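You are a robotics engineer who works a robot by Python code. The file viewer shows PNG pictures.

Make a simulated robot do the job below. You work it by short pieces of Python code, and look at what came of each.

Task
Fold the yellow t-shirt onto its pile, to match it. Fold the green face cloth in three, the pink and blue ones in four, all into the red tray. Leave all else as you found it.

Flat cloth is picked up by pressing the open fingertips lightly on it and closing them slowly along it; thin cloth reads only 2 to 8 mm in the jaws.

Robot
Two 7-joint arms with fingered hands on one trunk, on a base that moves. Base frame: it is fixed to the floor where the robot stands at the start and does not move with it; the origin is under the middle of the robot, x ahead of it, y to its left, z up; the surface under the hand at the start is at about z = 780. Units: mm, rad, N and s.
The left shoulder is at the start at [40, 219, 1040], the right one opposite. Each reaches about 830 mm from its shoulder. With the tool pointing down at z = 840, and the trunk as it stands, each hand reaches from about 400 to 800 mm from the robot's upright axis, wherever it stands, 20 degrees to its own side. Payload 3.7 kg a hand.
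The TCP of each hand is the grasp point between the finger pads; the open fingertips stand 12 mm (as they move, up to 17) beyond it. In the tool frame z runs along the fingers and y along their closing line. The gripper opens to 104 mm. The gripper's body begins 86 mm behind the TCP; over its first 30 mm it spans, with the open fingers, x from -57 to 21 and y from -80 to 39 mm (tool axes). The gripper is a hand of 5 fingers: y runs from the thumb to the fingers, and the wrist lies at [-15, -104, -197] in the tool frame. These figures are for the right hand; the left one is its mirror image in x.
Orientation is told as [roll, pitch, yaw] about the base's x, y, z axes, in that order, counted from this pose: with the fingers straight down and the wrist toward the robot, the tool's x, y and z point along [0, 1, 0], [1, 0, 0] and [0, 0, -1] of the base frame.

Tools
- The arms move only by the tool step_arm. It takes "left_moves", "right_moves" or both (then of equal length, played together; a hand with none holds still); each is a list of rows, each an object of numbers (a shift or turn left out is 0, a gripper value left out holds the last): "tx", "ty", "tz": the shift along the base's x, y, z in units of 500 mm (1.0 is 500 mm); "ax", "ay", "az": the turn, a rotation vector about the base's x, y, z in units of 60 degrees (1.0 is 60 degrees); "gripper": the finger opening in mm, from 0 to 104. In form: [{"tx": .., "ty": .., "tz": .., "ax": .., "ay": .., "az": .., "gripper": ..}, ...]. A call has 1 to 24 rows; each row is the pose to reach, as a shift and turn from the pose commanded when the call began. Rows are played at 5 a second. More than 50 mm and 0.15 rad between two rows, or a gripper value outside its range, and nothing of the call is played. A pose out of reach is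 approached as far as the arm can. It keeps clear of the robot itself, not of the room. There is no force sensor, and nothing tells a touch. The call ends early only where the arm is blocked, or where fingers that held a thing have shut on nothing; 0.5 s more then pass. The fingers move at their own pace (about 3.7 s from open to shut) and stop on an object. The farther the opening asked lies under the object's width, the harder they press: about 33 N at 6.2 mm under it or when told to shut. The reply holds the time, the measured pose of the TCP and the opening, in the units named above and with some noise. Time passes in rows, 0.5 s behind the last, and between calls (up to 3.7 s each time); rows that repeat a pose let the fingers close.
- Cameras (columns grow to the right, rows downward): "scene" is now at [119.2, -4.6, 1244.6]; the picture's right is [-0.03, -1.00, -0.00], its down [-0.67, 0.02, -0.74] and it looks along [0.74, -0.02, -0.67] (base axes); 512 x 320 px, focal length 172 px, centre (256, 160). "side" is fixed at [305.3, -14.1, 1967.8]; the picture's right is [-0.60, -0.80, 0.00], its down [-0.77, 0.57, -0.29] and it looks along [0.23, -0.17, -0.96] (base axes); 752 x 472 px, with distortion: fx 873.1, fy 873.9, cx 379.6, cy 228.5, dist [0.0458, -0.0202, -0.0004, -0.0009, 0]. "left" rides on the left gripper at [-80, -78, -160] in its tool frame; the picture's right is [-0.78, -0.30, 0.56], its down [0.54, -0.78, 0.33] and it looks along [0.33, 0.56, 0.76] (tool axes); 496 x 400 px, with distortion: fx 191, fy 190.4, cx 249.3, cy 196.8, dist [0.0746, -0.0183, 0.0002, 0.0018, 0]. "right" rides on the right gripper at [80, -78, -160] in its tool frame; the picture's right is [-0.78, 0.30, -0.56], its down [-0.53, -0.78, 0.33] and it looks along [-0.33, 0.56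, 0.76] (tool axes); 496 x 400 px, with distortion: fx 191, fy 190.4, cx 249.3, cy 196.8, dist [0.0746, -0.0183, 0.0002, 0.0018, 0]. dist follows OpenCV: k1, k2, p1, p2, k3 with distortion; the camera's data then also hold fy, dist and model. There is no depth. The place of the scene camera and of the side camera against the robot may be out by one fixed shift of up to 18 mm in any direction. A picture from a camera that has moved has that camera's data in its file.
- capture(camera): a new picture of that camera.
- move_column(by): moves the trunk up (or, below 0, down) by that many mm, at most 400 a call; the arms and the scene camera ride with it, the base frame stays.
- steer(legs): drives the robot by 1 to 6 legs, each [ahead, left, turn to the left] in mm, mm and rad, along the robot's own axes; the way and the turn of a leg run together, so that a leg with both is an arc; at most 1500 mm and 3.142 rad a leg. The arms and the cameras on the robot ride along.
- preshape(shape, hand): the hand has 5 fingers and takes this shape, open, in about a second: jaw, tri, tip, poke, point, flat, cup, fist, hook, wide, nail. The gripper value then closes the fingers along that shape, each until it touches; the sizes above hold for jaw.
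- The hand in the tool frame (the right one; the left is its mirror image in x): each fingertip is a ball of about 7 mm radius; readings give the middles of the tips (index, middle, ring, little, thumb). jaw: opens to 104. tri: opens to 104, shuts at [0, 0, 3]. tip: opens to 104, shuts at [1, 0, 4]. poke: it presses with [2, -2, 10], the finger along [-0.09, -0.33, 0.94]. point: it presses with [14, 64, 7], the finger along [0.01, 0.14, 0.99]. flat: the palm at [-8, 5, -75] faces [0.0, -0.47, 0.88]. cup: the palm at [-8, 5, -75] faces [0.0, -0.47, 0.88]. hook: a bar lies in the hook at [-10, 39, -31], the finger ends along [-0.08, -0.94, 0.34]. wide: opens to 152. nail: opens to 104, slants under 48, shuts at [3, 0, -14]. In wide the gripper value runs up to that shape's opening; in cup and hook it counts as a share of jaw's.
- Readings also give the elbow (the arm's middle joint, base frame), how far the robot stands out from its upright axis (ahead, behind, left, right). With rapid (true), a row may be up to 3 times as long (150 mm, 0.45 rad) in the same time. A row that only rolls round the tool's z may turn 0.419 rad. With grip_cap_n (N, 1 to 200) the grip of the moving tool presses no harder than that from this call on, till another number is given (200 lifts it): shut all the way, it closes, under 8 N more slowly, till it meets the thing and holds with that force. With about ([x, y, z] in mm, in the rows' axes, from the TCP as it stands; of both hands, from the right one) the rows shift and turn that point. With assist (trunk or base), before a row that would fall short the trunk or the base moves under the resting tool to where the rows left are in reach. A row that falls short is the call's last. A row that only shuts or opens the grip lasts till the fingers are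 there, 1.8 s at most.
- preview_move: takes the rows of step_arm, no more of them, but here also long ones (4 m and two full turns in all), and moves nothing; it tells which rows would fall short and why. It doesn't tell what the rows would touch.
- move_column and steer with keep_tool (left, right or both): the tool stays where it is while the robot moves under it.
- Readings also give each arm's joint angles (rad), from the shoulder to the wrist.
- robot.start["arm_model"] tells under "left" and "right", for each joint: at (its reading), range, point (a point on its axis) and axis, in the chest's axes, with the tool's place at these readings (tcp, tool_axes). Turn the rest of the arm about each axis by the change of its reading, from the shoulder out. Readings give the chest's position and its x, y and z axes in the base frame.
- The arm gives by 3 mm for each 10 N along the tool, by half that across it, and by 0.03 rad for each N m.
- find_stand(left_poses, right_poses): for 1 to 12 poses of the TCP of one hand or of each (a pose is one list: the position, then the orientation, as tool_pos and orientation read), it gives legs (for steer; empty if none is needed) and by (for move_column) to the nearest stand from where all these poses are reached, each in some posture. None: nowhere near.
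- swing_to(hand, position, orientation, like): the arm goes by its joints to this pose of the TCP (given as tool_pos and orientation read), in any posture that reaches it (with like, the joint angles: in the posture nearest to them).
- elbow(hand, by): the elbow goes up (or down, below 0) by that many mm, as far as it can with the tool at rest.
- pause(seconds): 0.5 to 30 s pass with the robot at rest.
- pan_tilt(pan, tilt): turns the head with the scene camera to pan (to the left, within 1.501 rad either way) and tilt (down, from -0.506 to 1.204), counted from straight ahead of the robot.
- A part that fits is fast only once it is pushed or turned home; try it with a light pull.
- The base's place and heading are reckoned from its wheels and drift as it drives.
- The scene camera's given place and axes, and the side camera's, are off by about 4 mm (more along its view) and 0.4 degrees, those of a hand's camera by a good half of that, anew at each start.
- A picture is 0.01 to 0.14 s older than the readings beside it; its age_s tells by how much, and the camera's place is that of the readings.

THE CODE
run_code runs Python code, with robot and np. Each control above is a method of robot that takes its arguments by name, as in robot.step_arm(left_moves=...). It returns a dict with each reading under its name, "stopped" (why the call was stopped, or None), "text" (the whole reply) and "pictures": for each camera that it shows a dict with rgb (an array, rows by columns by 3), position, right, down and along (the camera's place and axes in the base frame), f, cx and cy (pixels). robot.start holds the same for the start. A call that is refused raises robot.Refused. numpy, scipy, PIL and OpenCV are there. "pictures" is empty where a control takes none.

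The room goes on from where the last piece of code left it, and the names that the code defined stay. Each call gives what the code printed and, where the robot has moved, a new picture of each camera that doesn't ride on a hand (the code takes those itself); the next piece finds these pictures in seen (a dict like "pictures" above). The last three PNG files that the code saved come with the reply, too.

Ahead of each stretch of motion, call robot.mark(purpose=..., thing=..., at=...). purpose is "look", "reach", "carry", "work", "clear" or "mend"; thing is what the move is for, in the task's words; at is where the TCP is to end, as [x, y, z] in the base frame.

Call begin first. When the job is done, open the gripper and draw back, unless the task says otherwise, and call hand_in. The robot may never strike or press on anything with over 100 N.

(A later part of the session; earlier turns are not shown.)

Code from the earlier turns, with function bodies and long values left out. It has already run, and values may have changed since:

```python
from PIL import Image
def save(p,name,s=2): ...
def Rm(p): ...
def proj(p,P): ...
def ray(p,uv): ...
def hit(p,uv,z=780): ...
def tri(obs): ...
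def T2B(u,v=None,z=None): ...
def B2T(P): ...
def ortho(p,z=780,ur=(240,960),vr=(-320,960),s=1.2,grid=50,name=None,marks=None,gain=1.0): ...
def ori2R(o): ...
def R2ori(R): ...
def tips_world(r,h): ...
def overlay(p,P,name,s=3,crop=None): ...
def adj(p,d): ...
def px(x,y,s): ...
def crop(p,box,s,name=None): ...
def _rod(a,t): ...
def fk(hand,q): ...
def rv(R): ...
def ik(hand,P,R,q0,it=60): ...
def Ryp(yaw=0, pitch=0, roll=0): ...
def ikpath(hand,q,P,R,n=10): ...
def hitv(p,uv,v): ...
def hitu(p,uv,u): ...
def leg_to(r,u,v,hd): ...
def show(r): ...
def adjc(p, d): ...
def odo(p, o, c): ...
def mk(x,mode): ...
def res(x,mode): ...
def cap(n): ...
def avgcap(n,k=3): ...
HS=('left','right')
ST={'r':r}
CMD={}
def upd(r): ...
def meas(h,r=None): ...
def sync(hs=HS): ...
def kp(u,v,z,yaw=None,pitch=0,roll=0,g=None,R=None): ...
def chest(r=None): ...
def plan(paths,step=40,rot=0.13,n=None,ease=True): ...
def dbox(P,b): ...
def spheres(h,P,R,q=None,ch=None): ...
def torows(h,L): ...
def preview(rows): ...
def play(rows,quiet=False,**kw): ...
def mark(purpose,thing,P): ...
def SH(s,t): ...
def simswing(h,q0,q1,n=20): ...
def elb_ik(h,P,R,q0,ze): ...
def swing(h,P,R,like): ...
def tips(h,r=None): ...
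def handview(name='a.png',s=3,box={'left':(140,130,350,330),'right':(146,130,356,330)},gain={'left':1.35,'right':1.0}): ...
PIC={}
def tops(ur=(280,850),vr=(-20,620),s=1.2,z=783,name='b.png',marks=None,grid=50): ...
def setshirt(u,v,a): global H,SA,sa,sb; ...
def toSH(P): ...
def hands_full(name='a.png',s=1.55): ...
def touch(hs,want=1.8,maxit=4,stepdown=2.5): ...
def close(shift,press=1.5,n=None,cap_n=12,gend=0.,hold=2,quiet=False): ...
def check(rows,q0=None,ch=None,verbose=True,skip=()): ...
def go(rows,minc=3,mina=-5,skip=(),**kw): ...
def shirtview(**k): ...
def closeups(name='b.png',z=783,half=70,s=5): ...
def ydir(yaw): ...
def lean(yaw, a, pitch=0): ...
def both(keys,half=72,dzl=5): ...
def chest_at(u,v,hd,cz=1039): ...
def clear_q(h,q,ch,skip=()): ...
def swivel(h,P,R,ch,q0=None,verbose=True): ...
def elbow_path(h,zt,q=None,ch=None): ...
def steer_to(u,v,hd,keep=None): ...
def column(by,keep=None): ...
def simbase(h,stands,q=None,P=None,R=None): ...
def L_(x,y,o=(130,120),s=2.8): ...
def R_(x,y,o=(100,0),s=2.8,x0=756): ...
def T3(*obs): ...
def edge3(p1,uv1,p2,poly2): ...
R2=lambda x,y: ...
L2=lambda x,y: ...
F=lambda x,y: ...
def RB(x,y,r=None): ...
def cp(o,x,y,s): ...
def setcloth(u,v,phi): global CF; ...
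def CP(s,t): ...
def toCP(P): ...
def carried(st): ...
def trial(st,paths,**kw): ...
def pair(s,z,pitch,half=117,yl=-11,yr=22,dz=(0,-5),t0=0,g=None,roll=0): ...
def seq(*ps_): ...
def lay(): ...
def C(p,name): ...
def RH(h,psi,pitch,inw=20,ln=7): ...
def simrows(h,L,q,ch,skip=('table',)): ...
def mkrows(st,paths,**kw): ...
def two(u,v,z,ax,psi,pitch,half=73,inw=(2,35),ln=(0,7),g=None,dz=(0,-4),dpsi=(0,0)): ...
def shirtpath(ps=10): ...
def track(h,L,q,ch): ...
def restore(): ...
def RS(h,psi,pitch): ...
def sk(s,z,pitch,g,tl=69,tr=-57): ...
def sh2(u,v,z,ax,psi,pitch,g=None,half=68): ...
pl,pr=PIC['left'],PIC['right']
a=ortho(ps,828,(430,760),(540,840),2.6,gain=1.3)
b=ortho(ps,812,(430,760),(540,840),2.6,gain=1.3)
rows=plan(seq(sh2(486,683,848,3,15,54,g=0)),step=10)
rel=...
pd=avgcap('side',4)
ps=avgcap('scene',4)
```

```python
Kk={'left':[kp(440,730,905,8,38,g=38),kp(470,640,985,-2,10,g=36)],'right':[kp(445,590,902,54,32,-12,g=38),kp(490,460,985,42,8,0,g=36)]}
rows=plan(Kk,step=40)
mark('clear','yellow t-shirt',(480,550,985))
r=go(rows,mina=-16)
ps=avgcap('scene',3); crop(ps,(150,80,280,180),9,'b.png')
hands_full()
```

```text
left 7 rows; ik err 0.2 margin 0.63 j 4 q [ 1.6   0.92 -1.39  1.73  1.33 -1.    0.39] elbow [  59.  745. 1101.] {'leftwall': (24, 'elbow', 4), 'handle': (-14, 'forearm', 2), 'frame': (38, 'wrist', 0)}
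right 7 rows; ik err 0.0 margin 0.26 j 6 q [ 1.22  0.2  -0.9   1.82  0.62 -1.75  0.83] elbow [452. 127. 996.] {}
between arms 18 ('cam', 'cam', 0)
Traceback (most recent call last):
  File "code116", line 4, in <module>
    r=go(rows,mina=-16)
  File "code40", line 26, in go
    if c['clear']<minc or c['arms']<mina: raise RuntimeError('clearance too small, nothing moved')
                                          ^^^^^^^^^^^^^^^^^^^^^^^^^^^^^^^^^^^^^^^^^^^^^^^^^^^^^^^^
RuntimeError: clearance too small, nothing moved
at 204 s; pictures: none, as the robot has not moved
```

```python
q0=np.array(ST['r']['left_joint angles'])
for nm,Lk in {'a':[kp(440,700,905,8,50,g=38),kp(470,600,930,-2,40,g=36),kp(500,520,930,-10,20,g=34)],
          'b':[kp(445,690,905,12,52,g=38),kp(490,590,925,12,42,g=36),kp(530,500,925,0,22,g=34)],
          'c':[kp(450,700,915,16,50,g=38),kp(500,620,950,20,35,g=36),kp(540,500,930,5,15,g=34)]}.items():
    rows=plan({'left':Lk}); print(nm,simrows('left',rows['left'],q0,chest())[1:],track('left',rows['left'],q0,chest()))
```

```text
a ((-16, 'handle', 'elbow', 5), 0, 0.46) [[-75, 708, 929], [-66, 719, 947], [-48, 731, 967], [-23, 736, 979], [4, 738, 988], [36, 738, 1001], [68, 733, 1014], [100, 724, 1027]]
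b ((58, 'handle', 'elbow', 6), 0, 0.42) [[-72, 697, 912], [-58, 698, 910], [-29, 703, 915], [9, 699, 912], [45, 692, 912], [79, 690, 925], [111, 683, 939], [140, 673, 953]]
c ((41, 'handle', 'elbow', 2), 0, 0.46) [[-67, 702, 918], [-44, 707, 921], [-1, 713, 932], [51, 705, 935], [89, 695, 941], [120, 685, 951], [148, 671, 959], [172, 654, 964]]
at 204 s; pictures: none, as the robot has not moved
```

```python
Kk={'left':[kp(450,700,915,16,50,g=38),kp(505,615,945,18,35,g=36),kp(565,460,900,8,6,g=32)],
    'right':[kp(452,555,908,58,36,-16,g=38),kp(490,420,945,56,22,-4,g=40),kp(535,210,960,55,15,10,g=50)]}
rows=plan(Kk,step=42)
mark('clear','yellow t-shirt',(565,460,900))
r=go(rows,mina=-16)
ps=avgcap('scene',4); crop(ps,(170,90,280,175),11,'b.png')
hands_full()
```

```text
left 11 rows; ik err 0.1 margin 0.46 j 4 q [ 1.13  0.21 -0.98  1.55  0.57 -1.45  0.71] elbow [216. 607. 968.] {}
right 11 rows; ik err 0.1 margin 0.3 j 4 q [ 1.    1.34 -0.85  2.14  1.5  -0.85  0.29] elbow [ 364. -200. 1059.] {}
between arms 16 ('cam', 'cam', 0)
t 207.7 stopped None base [ 30.9 220. ] 25.34 chest z 1090.5
  left [565.4 458.7 900.1] ypr [8.2 6.1 0.1] open 31.9 elbow [215. 607. 969.] q [ 1.13  0.22 -0.97  1.56  0.57 -1.45  0.71]
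  right [535.  209.  959.1] ypr [54.9 15.3 10. ] open 49.4 elbow [ 366. -203. 1055.] q [ 1.    1.34 -0.83  2.15  1.48 -0.87  0.31]
  dev {'left': ([0.4, -1.3, 0.1], [0.1, -0.1, 0.2]), 'right': ([0.0, -1.0, -0.9], [0.3, -0.1, -0.1])}
at 208 s; pictures: scene, side, b.png, a.png
```

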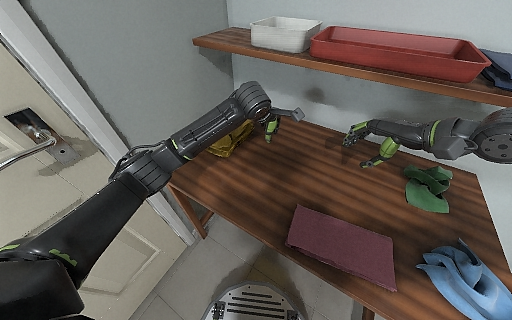

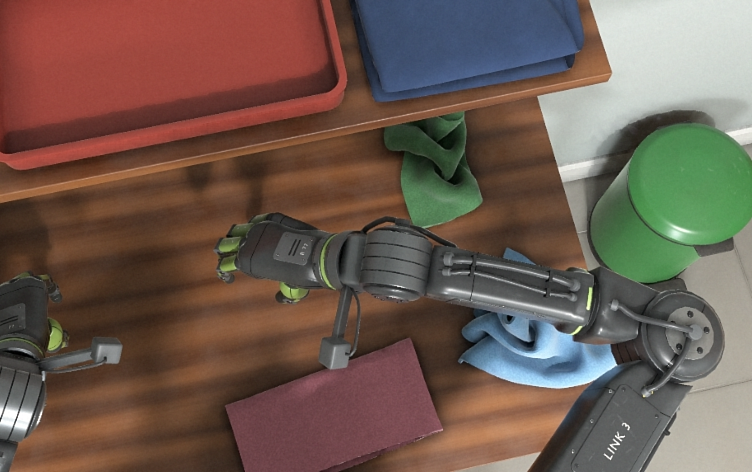

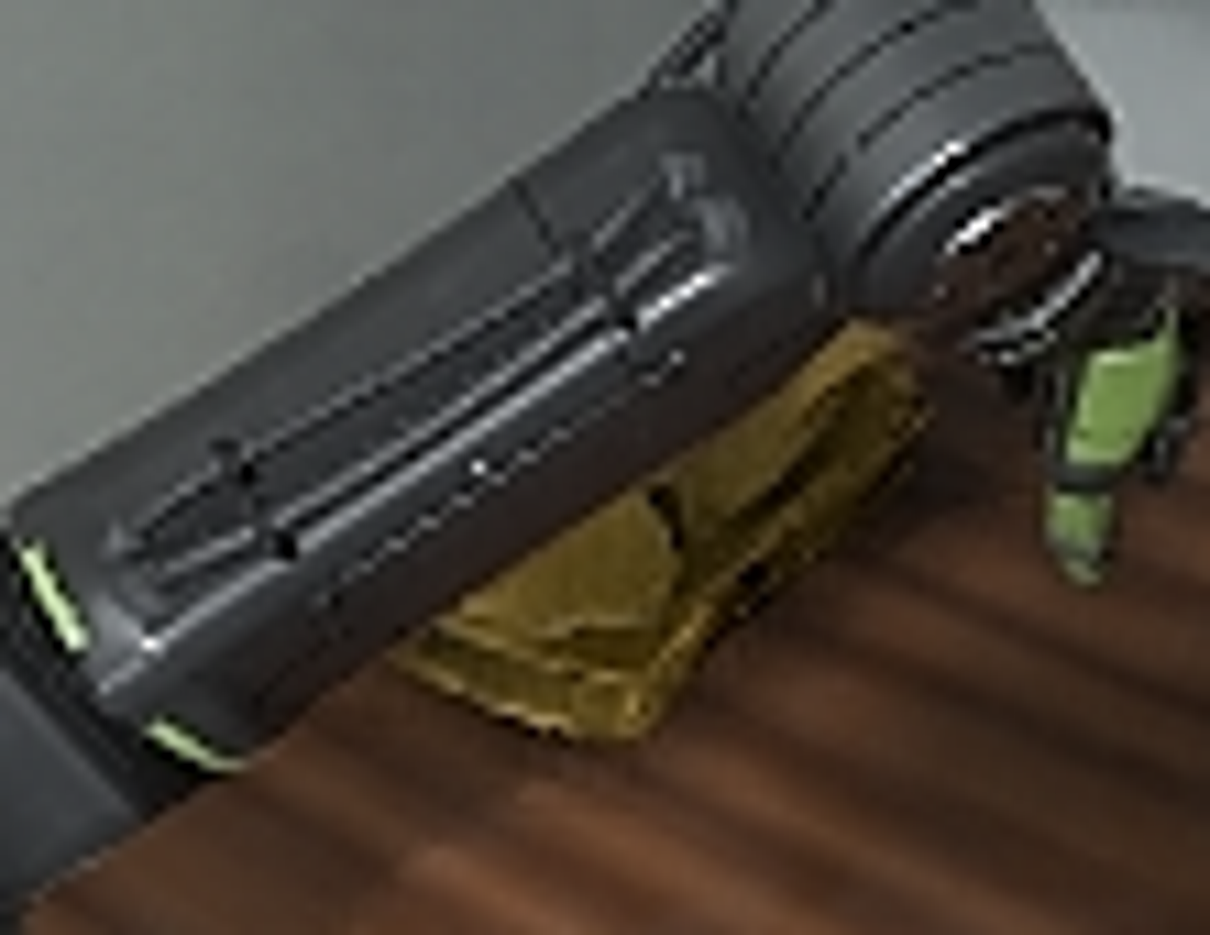

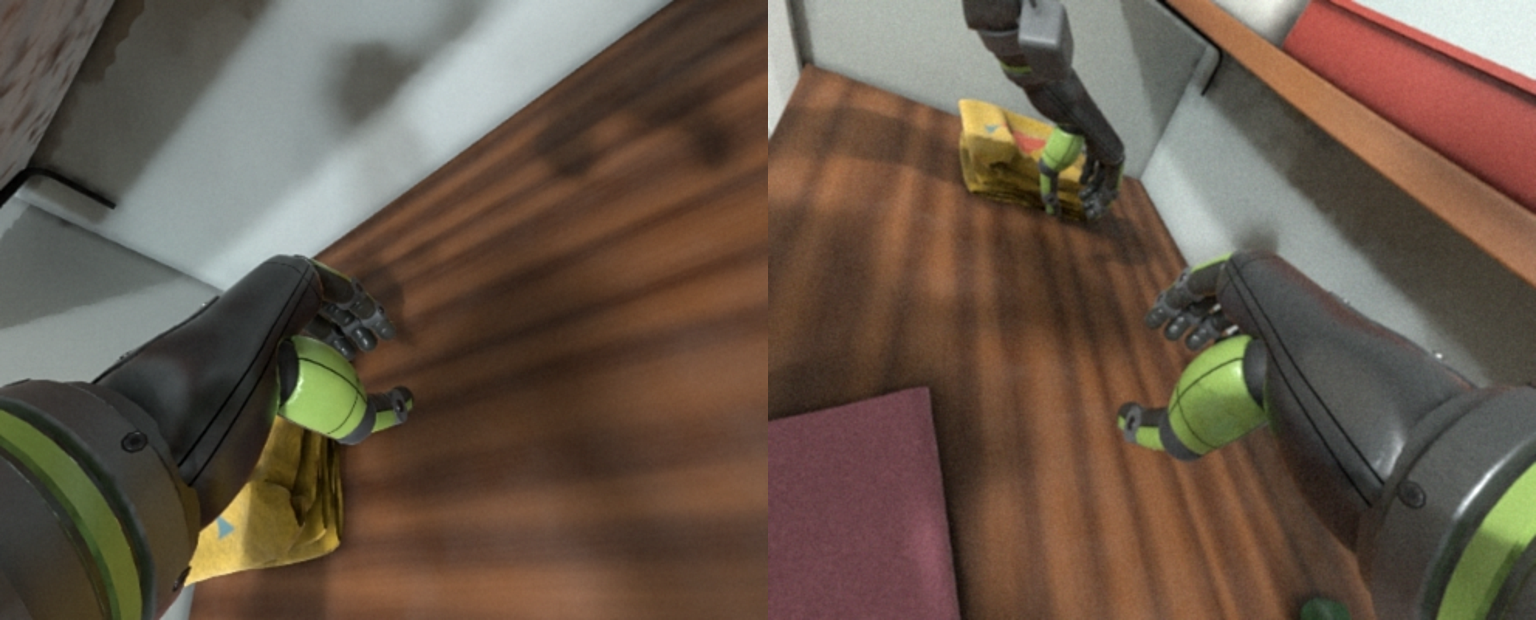

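```python
pl=avgcap('left',3); pr=avgcap('right',4)
crop(pr,(110,50,240,155),10,'a.png'); crop(pl,(105,255,240,390),8,'b.png')
print('tail',T3((pl,px(224,527,1.55)),(pr,px(992-768.8,128,1.55))))
```

```text
tail (array([502.6, 704.9, 841.7]), [1.4, 1.4])
at 208 s; pictures: a.png, b.png
```

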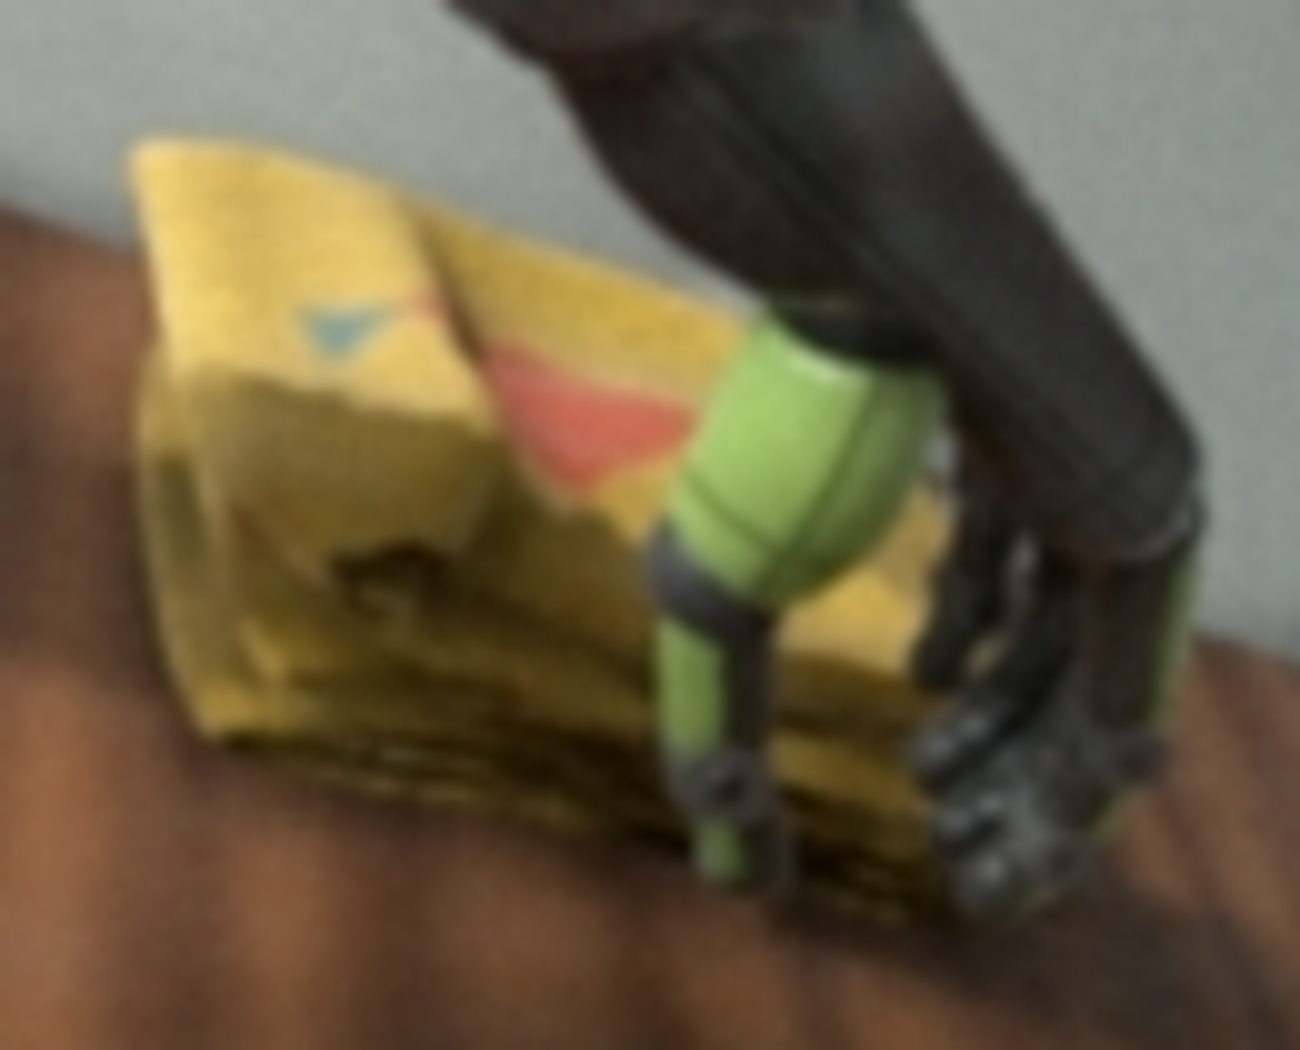

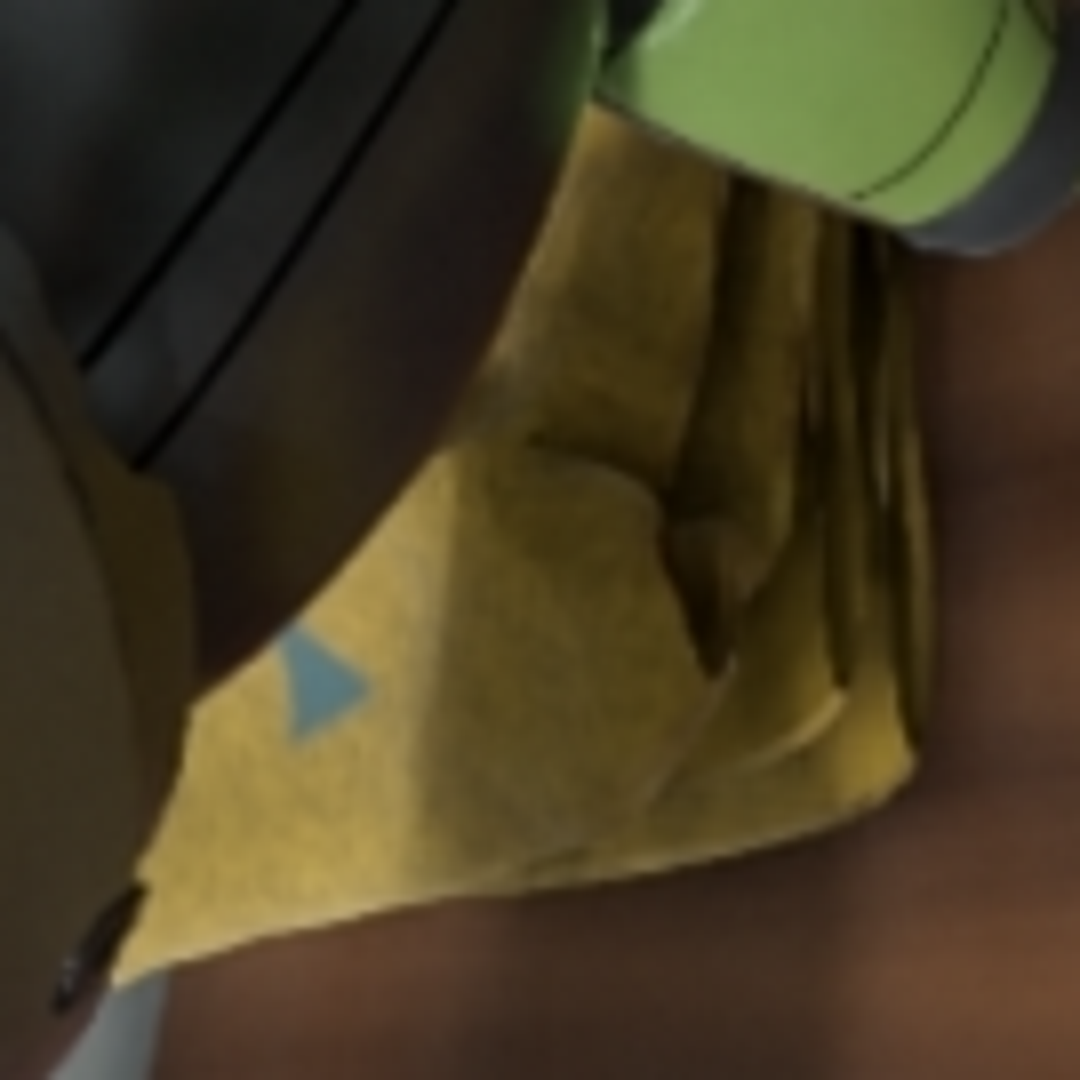

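```python
cl=lambda x,y: cp((105,255),x,y,8); cr=lambda x,y: cp((110,50),x,y,10); cs=lambda x,y: cp((170,90),x,y,11)
print('NL',T3((pl,cl(115,985)),(pr,cr(135,150))))
print('hump right far',T3((pl,cl(660,505)),(pr,cr(440,550))), T3((pl,cl(660,505)),(ps,cs(650,490))))
print('right tip',T3((pl,cl(722,672)),(pr,cr(330,575))), T3((pl,cl(722,672)),(ps,cs(682,570))))
print('pile2 NR',T3((pl,cl(842,700)),(pr,cr(280,675))), 'pile1 NR',T3((pl,cl(912,765)),(pr,cr(210,735)),(ps,cs(630,730))))
ims=[ortho(pl,842,(440,640),(560,800),2.4,gain=1.4),ortho(ps,842,(440,640),(560,800),2.4,gain=1.5),ortho(pr,842,(440,640),(560,800),2.4,gain=1.1)]
Image.fromarray(np.hstack(ims)).save('b.png')
```

```text
NL (array([463.9, 748.9, 844.1]), [2.5, 2.5])
hump right far (array([514.5, 610.3, 844.1]), [1.9, 1.9]) (array([517.9, 608.6, 857.6]), [10.2, 10.2])
right tip (array([492.2, 603.2, 835.1]), [0.8, 0.8]) (array([493.1, 579.7, 860.9]), [3.9, 3.9])
pile2 NR (array([485.9, 605.9, 805.6]), [1.0, 1.0]) pile1 NR (array([475.4, 600.2, 792.8]), [1.6, 3.7, 2.1])
at 208 s; pictures: b.png
```

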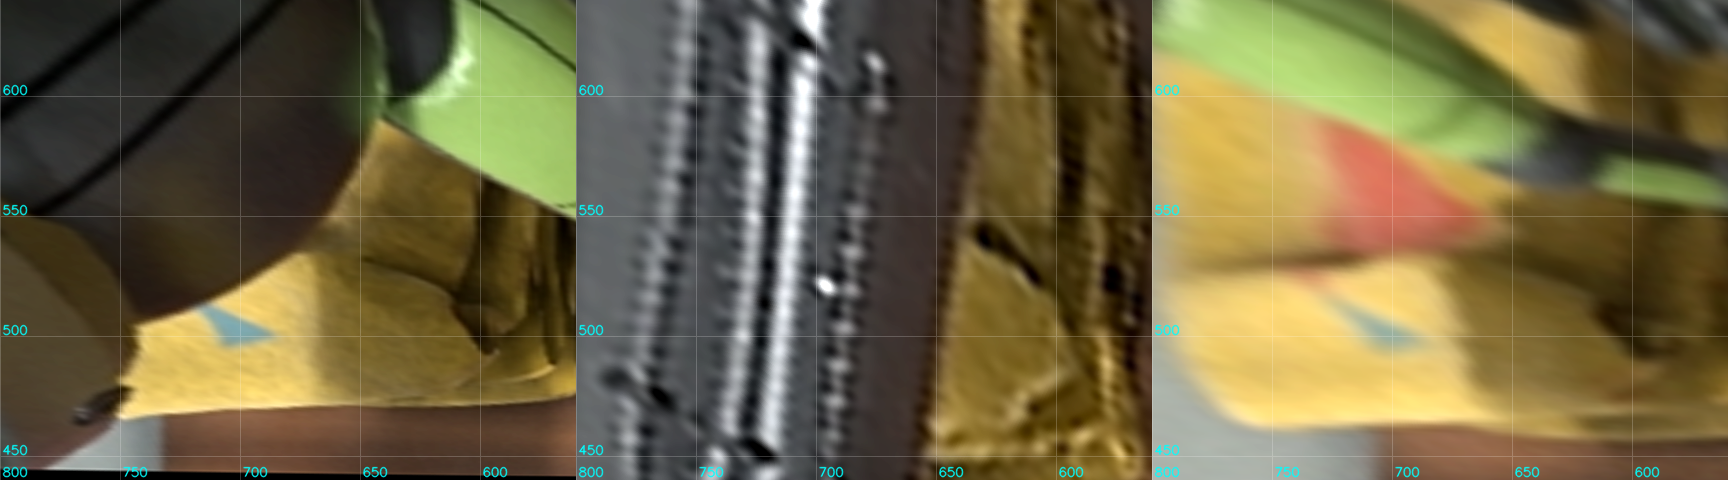

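```python
mark('work','yellow t-shirt',(526,648,780))
r=upd(robot.preshape(shape='flat',hand='left')); sync(); show(r)
tp=np.array(r['left_fingertips']); print(tp, (tp-[8,5,-75])@np.array([0,-.47,.88]), (tp-[8,5,-75])@np.array([0,.88,.47]), CMD['left'][2])
```

```text
t 208.6 stopped None base [ 30.9 220. ] 25.34 chest z 1090.5
  left [565.4 458.7 900.3] ypr [8.2 6.1 0.1] open 96.1 elbow [215. 607. 969.] q [ 1.14  0.22 -0.97  1.56  0.57 -1.46  0.71]
  right [535.  208.9 959.1] ypr [54.9 15.3 10. ] open 49.4 elbow [ 366. -203. 1055.] q [ 1.    1.34 -0.83  2.15  1.48 -0.87  0.31]
[[-11.5  94.1 -23.1]
 [  9.9 104.  -17.4]
 [ 32.3  94.7 -20.9]
 [ 53.9  69.8 -31. ]
 [-46.9  54.  -47.2]] [3.8  4.16 5.45 8.26 1.43] [102.8  114.19 104.36  77.7   56.19] 32.0
at 209 s; pictures: scene, side
```

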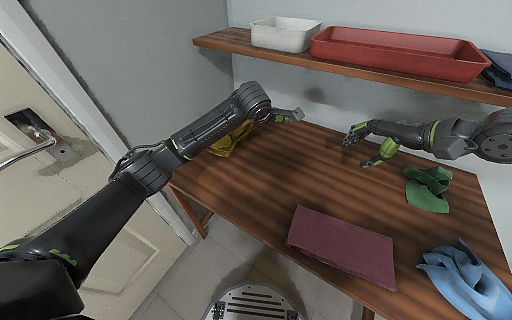

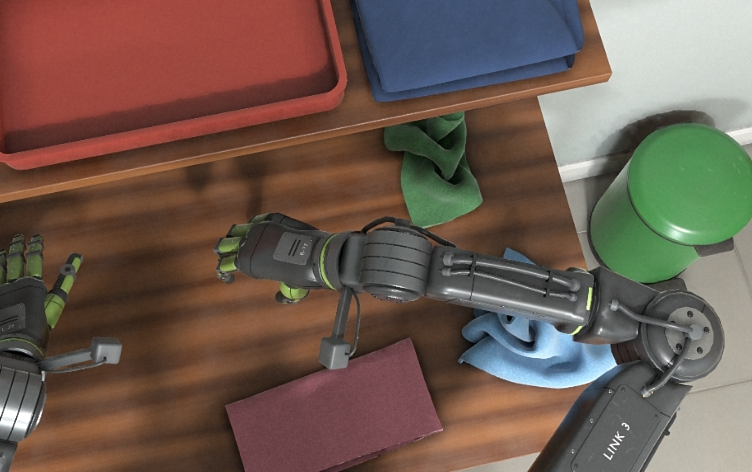

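```python
Pp=np.array([20,61.4,-32.4])
def pat(u,v,z,yaw=20,pitch=30):
    R=Ryp(yaw,pitch); return kp(*(np.array([u,v,z])-R@Pp),R=R,g=96)
CMD['left']=(CMD['left'][0],CMD['left'][1],96.0)
print('now',CMD['left'][0]+CMD['left'][1]@Pp)
rows=plan({'left':[pat(545,570,905,18,26),pat(513,645,880),pat(512,648,838)]},step=[40,35,14])
mark('work','yellow t-shirt',rows['left'][-1][0])
r=go(rows,skip=())
print(B2T(tips_world(ST['r'],'left')).round())
pr=avgcap('right',3); crop(pr,(90,30,250,160),8,'a.png')
```

```text
now [619.59 486.69 939.05]
left 9 rows; ik err 0.1 margin 0.57 j 4 q [ 0.61  0.72 -0.96  1.85 -0.1  -0.9   1.14] elbow [ 30. 678. 893.] {'table': (23, 'knuckles', 8)}
between arms 146 ('cam', 'knuckles', 0)
t 210.9 stopped None base [ 30.9 220. ] 25.34 chest z 1090.9
  left [483.6 616.1 780.2] ypr [19.9 30.3 -0.1] open 0.0 elbow [ 28. 680. 895.] q [ 0.61  0.73 -0.97  1.86 -0.1  -0.9   1.15]
  right [534.3 209.5 959.3] ypr [54.9 15.3 10. ] open 49.4 elbow [ 367. -202. 1055.] q [ 1.    1.33 -0.83  2.15  1.48 -0.87  0.31]
  dev {'left': ([-0.5, -0.4, 1.0], [0.0, -0.3, -0.2])}
[[555. 629. 851.]
 [557. 655. 851.]
 [541. 670. 850.]
 [510. 684. 849.]
 [521. 586. 849.]]
at 211 s; pictures: scene, side, a.png
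```

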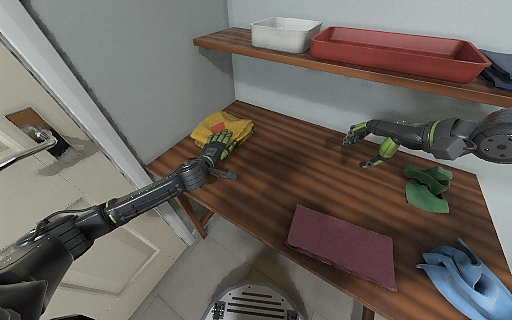

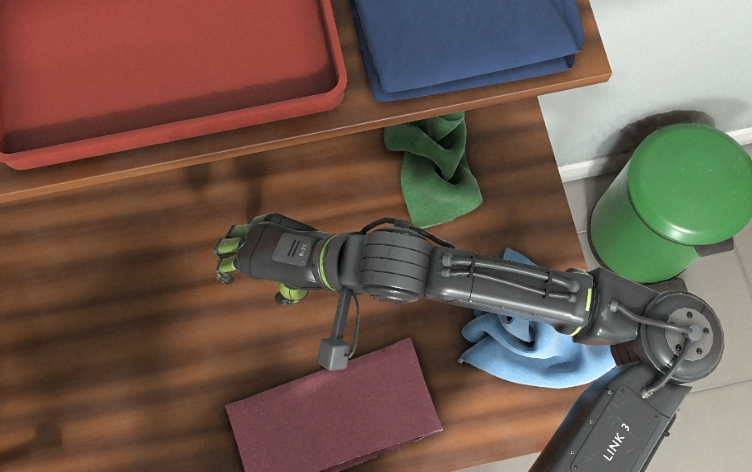

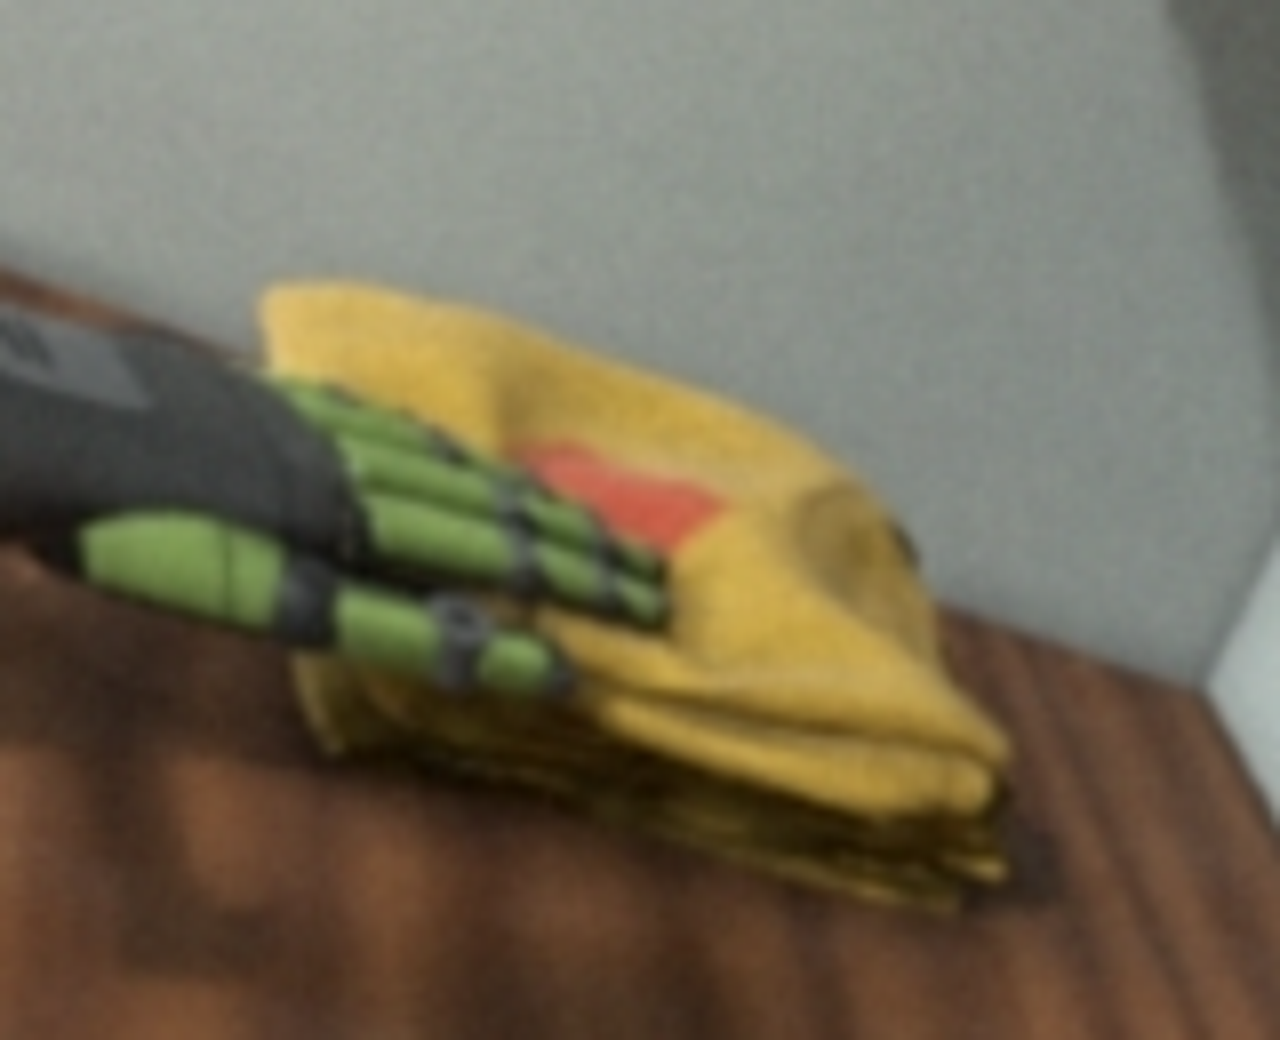

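```python
r=play({'left':[pat(512,648,833),pat(512,648,829)]})
d=meas('left')[0][2]-CMD['left'][0][2]; print('press',d)
z2=829+max(0,d-4)
rows=plan({'left':[pat(511,652,872),pat(506,715,880),pat(505,728,862),pat(505,730,z2+2)]},step=[22,35,20,12])
mark('work','yellow t-shirt',rows['left'][-1][0])
r=go(rows)
pr=avgcap('right',3); crop(pr,(90,30,250,160),8,'a.png')
```

```text
t 212.2 stopped None base [ 30.9 220. ] 25.34 chest z 1090.9
  left [483.6 616.7 773.1] ypr [19.8 30.7  0. ] open 0.0 elbow [ 27. 676. 892.] q [ 0.59  0.72 -0.96  1.84 -0.13 -0.87  1.16]
  right [534.1 209.2 959.2] ypr [54.9 15.3  9.9] open 49.4 elbow [ 367. -202. 1055.] q [ 1.    1.34 -0.83  2.15  1.48 -0.86  0.31]
  dev {'left': ([-0.5, 0.1, 2.9], [0.2, -0.7, -0.2])}
press 2.859223082615813
left 8 rows; ik err 0.0 margin 0.61 j 4 q [ 0.63  0.84 -0.92  1.7   0.02 -0.66  1.11] elbow [  7. 700. 917.] {'handle': (39, 'elbow', 3), 'table': (16, 'knuckles', 7)}
between arms 302 ('cam', 'knuckles', 1)
t 214.5 stopped None base [ 30.9 220. ] 25.34 chest z 1090.6
  left [476.9 699.  774.7] ypr [19.7 30.5  0. ] open 0.0 elbow [  5. 700. 918.] q [ 0.62  0.85 -0.91  1.71  0.01 -0.65  1.1 ]
  right [534.  209.5 959.3] ypr [54.9 15.3  9.9] open 49.4 elbow [ 367. -202. 1054.] q [ 1.    1.33 -0.83  2.15  1.48 -0.87  0.31]
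  dev {'left': ([-0.2, 0.5, 2.5], [0.2, -0.5, -0.3])}
at 215 s; pictures: scene, side, a.png
```

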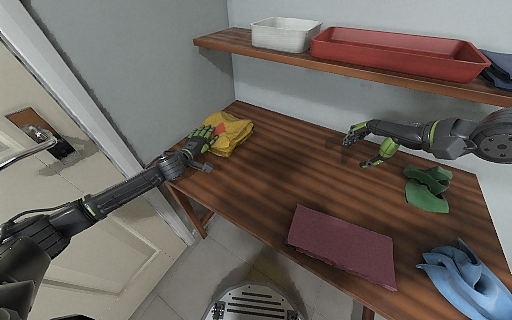

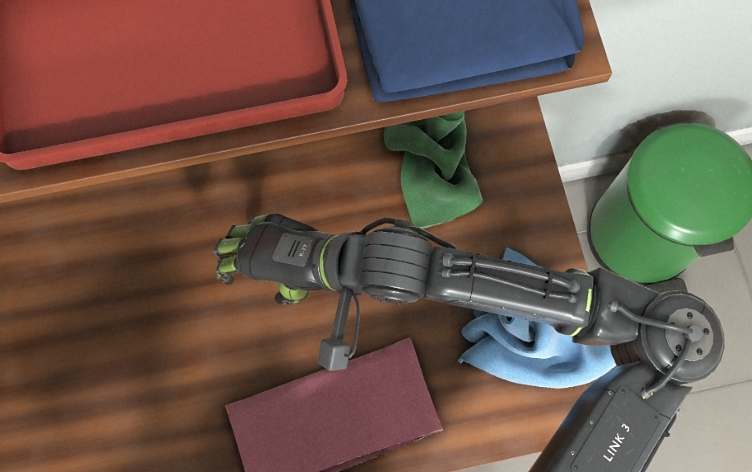

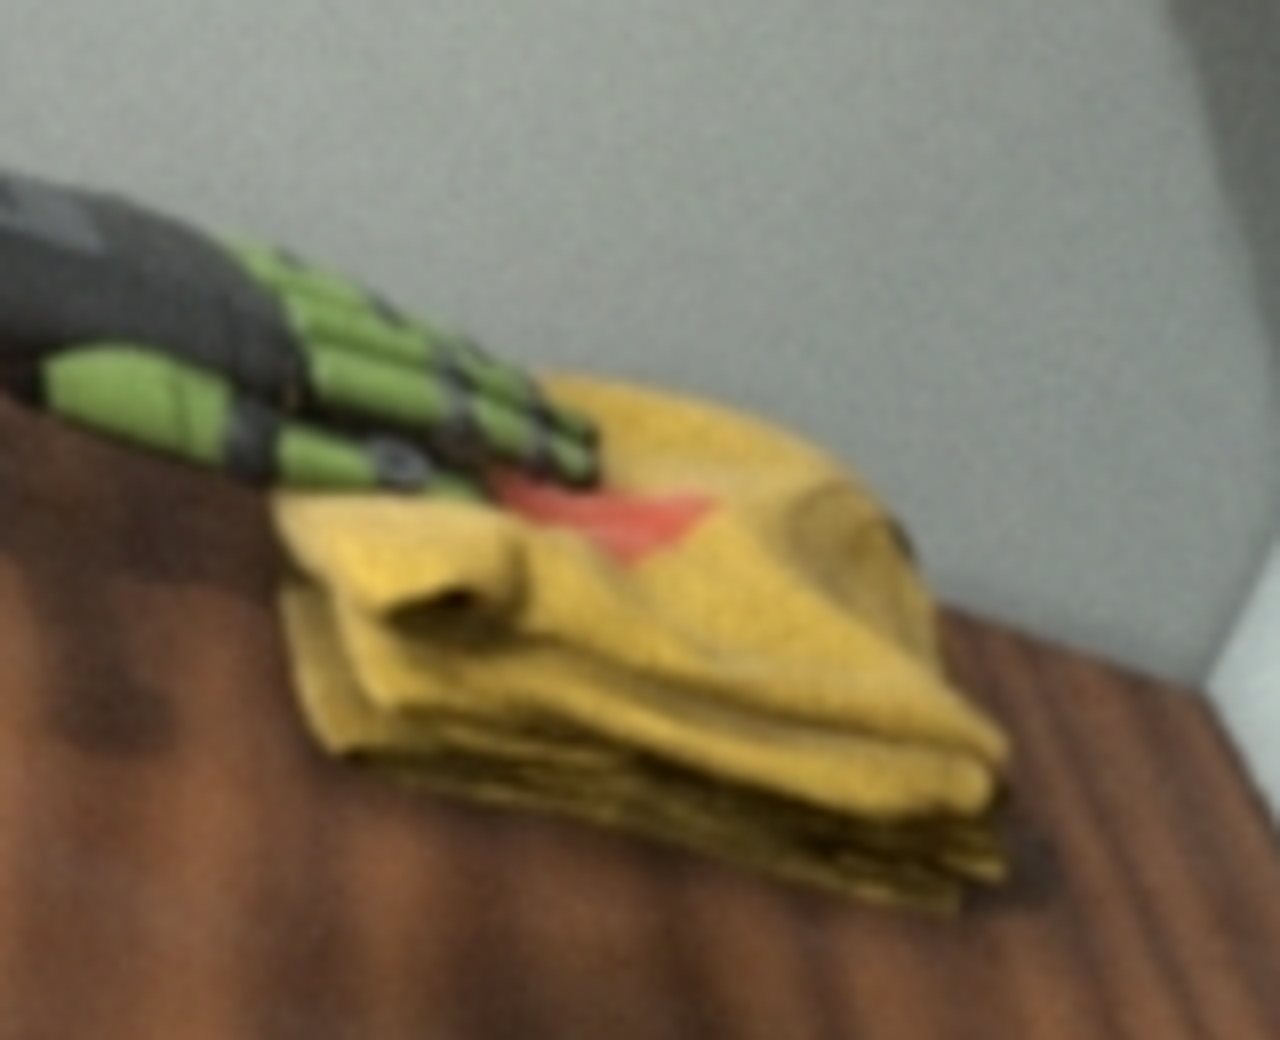

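```python
rows=plan({'left':[pat(503,725,878),pat(545,620,925,16,24),kp(565,460,890,8,6,g=96)]},step=[22,40,42])
mark('clear','yellow t-shirt',(565,460,890))
check(rows)
play({'left':rows['left'][:3]},quiet=True)
ps=avgcap('scene',3); pr=avgcap('right',3)
r=go({'left':rows['left'][3:]})
r=upd(robot.preshape(shape='jaw',hand='left')); sync(); CMD['left']=(CMD['left'][0],CMD['left'][1],float(r['left_opening'])); print(r['left_opening'])
crop(ps,(170,90,280,175),11,'b.png'); crop(pr,(90,30,250,160),8,'a.png')
```

```text
left 9 rows; ik err 0.0 margin 0.61 j 4 q [ 1.18  0.26 -1.08  1.55  0.63 -1.39  0.77] elbow [212. 618. 982.] {'handle': (29, 'elbow', 2), 'table': (38, 'knuckles', 0)}
between arms 122 ('cam', 'knuckles', 8)
left 6 rows; ik err 0.0 margin 0.61 j 4 q [ 1.17  0.25 -1.07  1.55  0.62 -1.39  0.77] elbow [213. 617. 979.] {'handle': (33, 'elbow', 0)}
between arms 122 ('cam', 'knuckles', 5)
t 218.1 stopped None base [ 30.9 220. ] 25.34 chest z 1090.3
  left [563.8 461.5 890.4] ypr [7.9 5.8 0.2] open 0.0 elbow [211. 619. 982.] q [ 1.18  0.27 -1.07  1.56  0.63 -1.4   0.77]
  right [533.9 210.1 959.4] ypr [55.  15.3  9.9] open 49.4 elbow [ 367. -202. 1054.] q [ 1.    1.33 -0.83  2.16  1.48 -0.87  0.31]
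  dev {'left': ([-1.2, 1.5, 0.4], [0.1, 0.2, -0.1])}
99.9
at 219 s; pictures: scene, side, b.png, a.png
```

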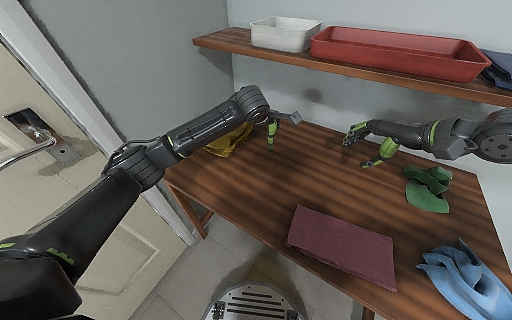

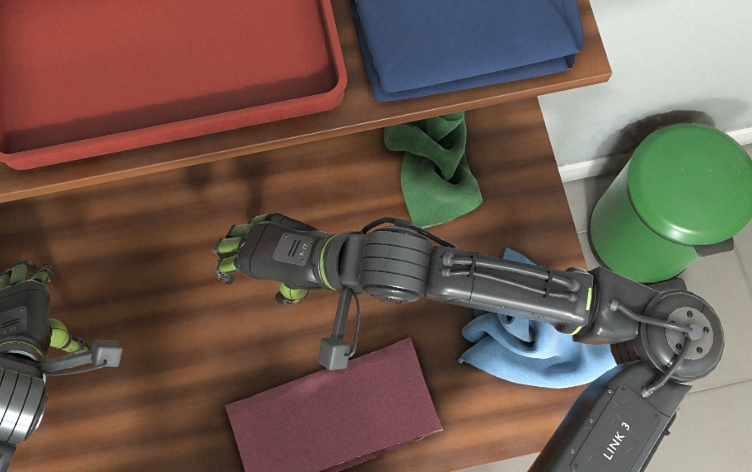

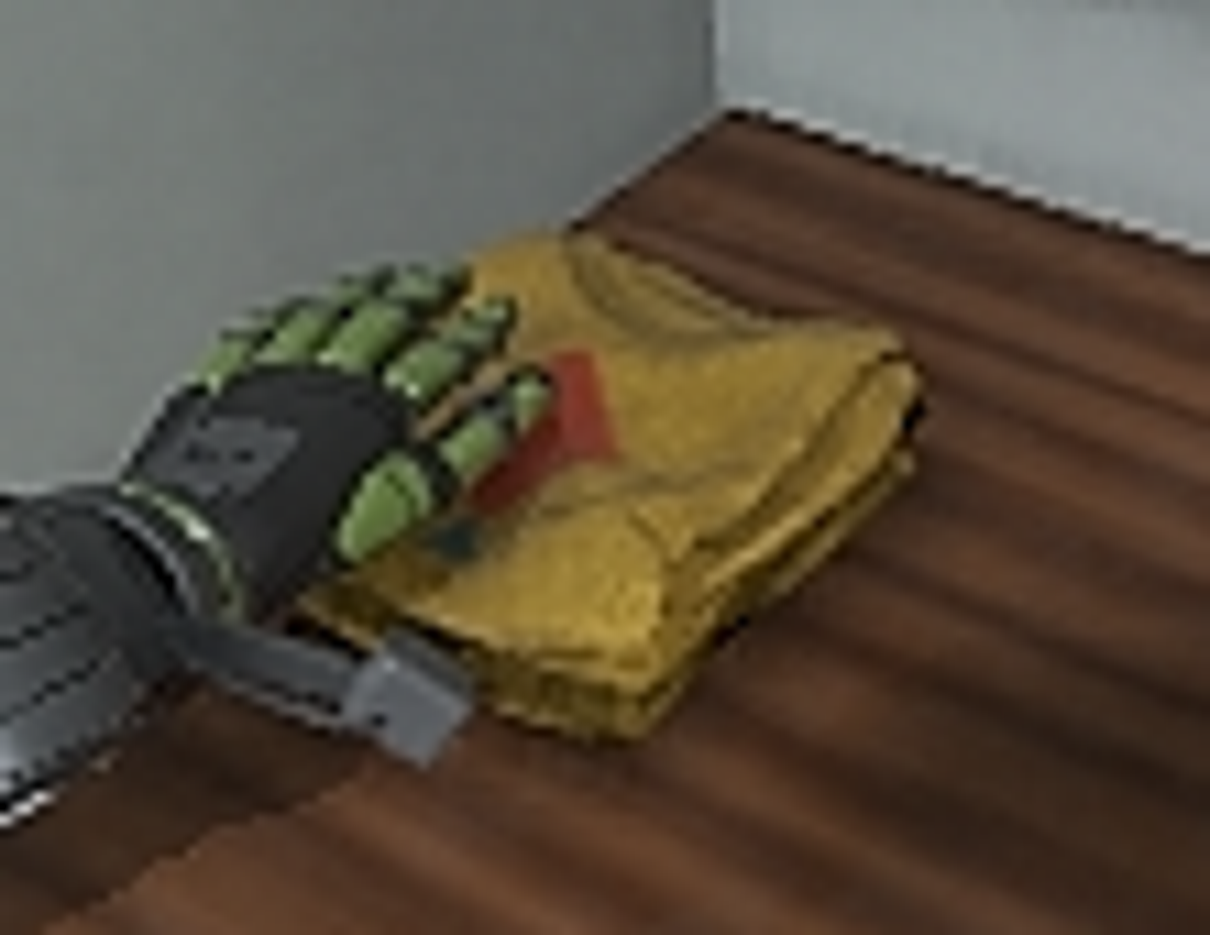

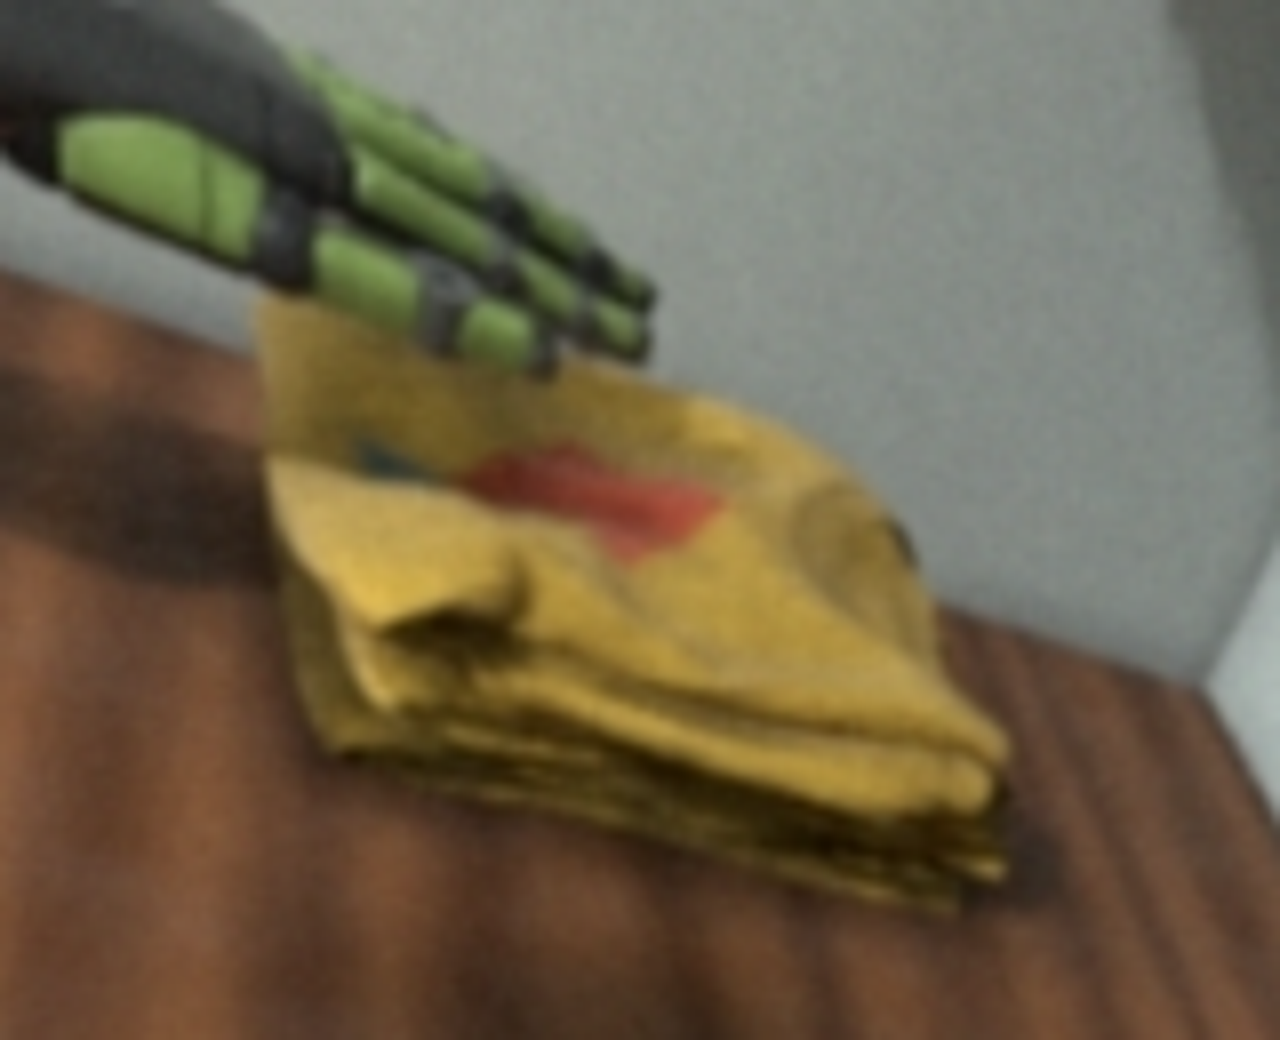

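```python
mark('reach','green face cloth',(570,40,890))
steer_to(-15,50,0)
tops((480,880),(-200,200),1.9,785,name='b.png')
hands_full()
```

```text
t 221.3 stopped None base [-13.8  49.4] 0.13 chest z 1090.8
  left [569.6  45.1 890.3] ypr [-17.2   6.   -0.1] open 98.0 elbow [315. 339. 981.] q [ 1.18  0.27 -1.07  1.56  0.63 -1.39  0.77]
  right [ 436.3 -169.9  958.7] ypr [29.9 15.3 10. ] open 49.4 elbow [ 110. -473. 1054.] q [ 1.    1.34 -0.83  2.16  1.48 -0.87  0.31]
at 221 s; pictures: scene, side, b.png, a.png
```

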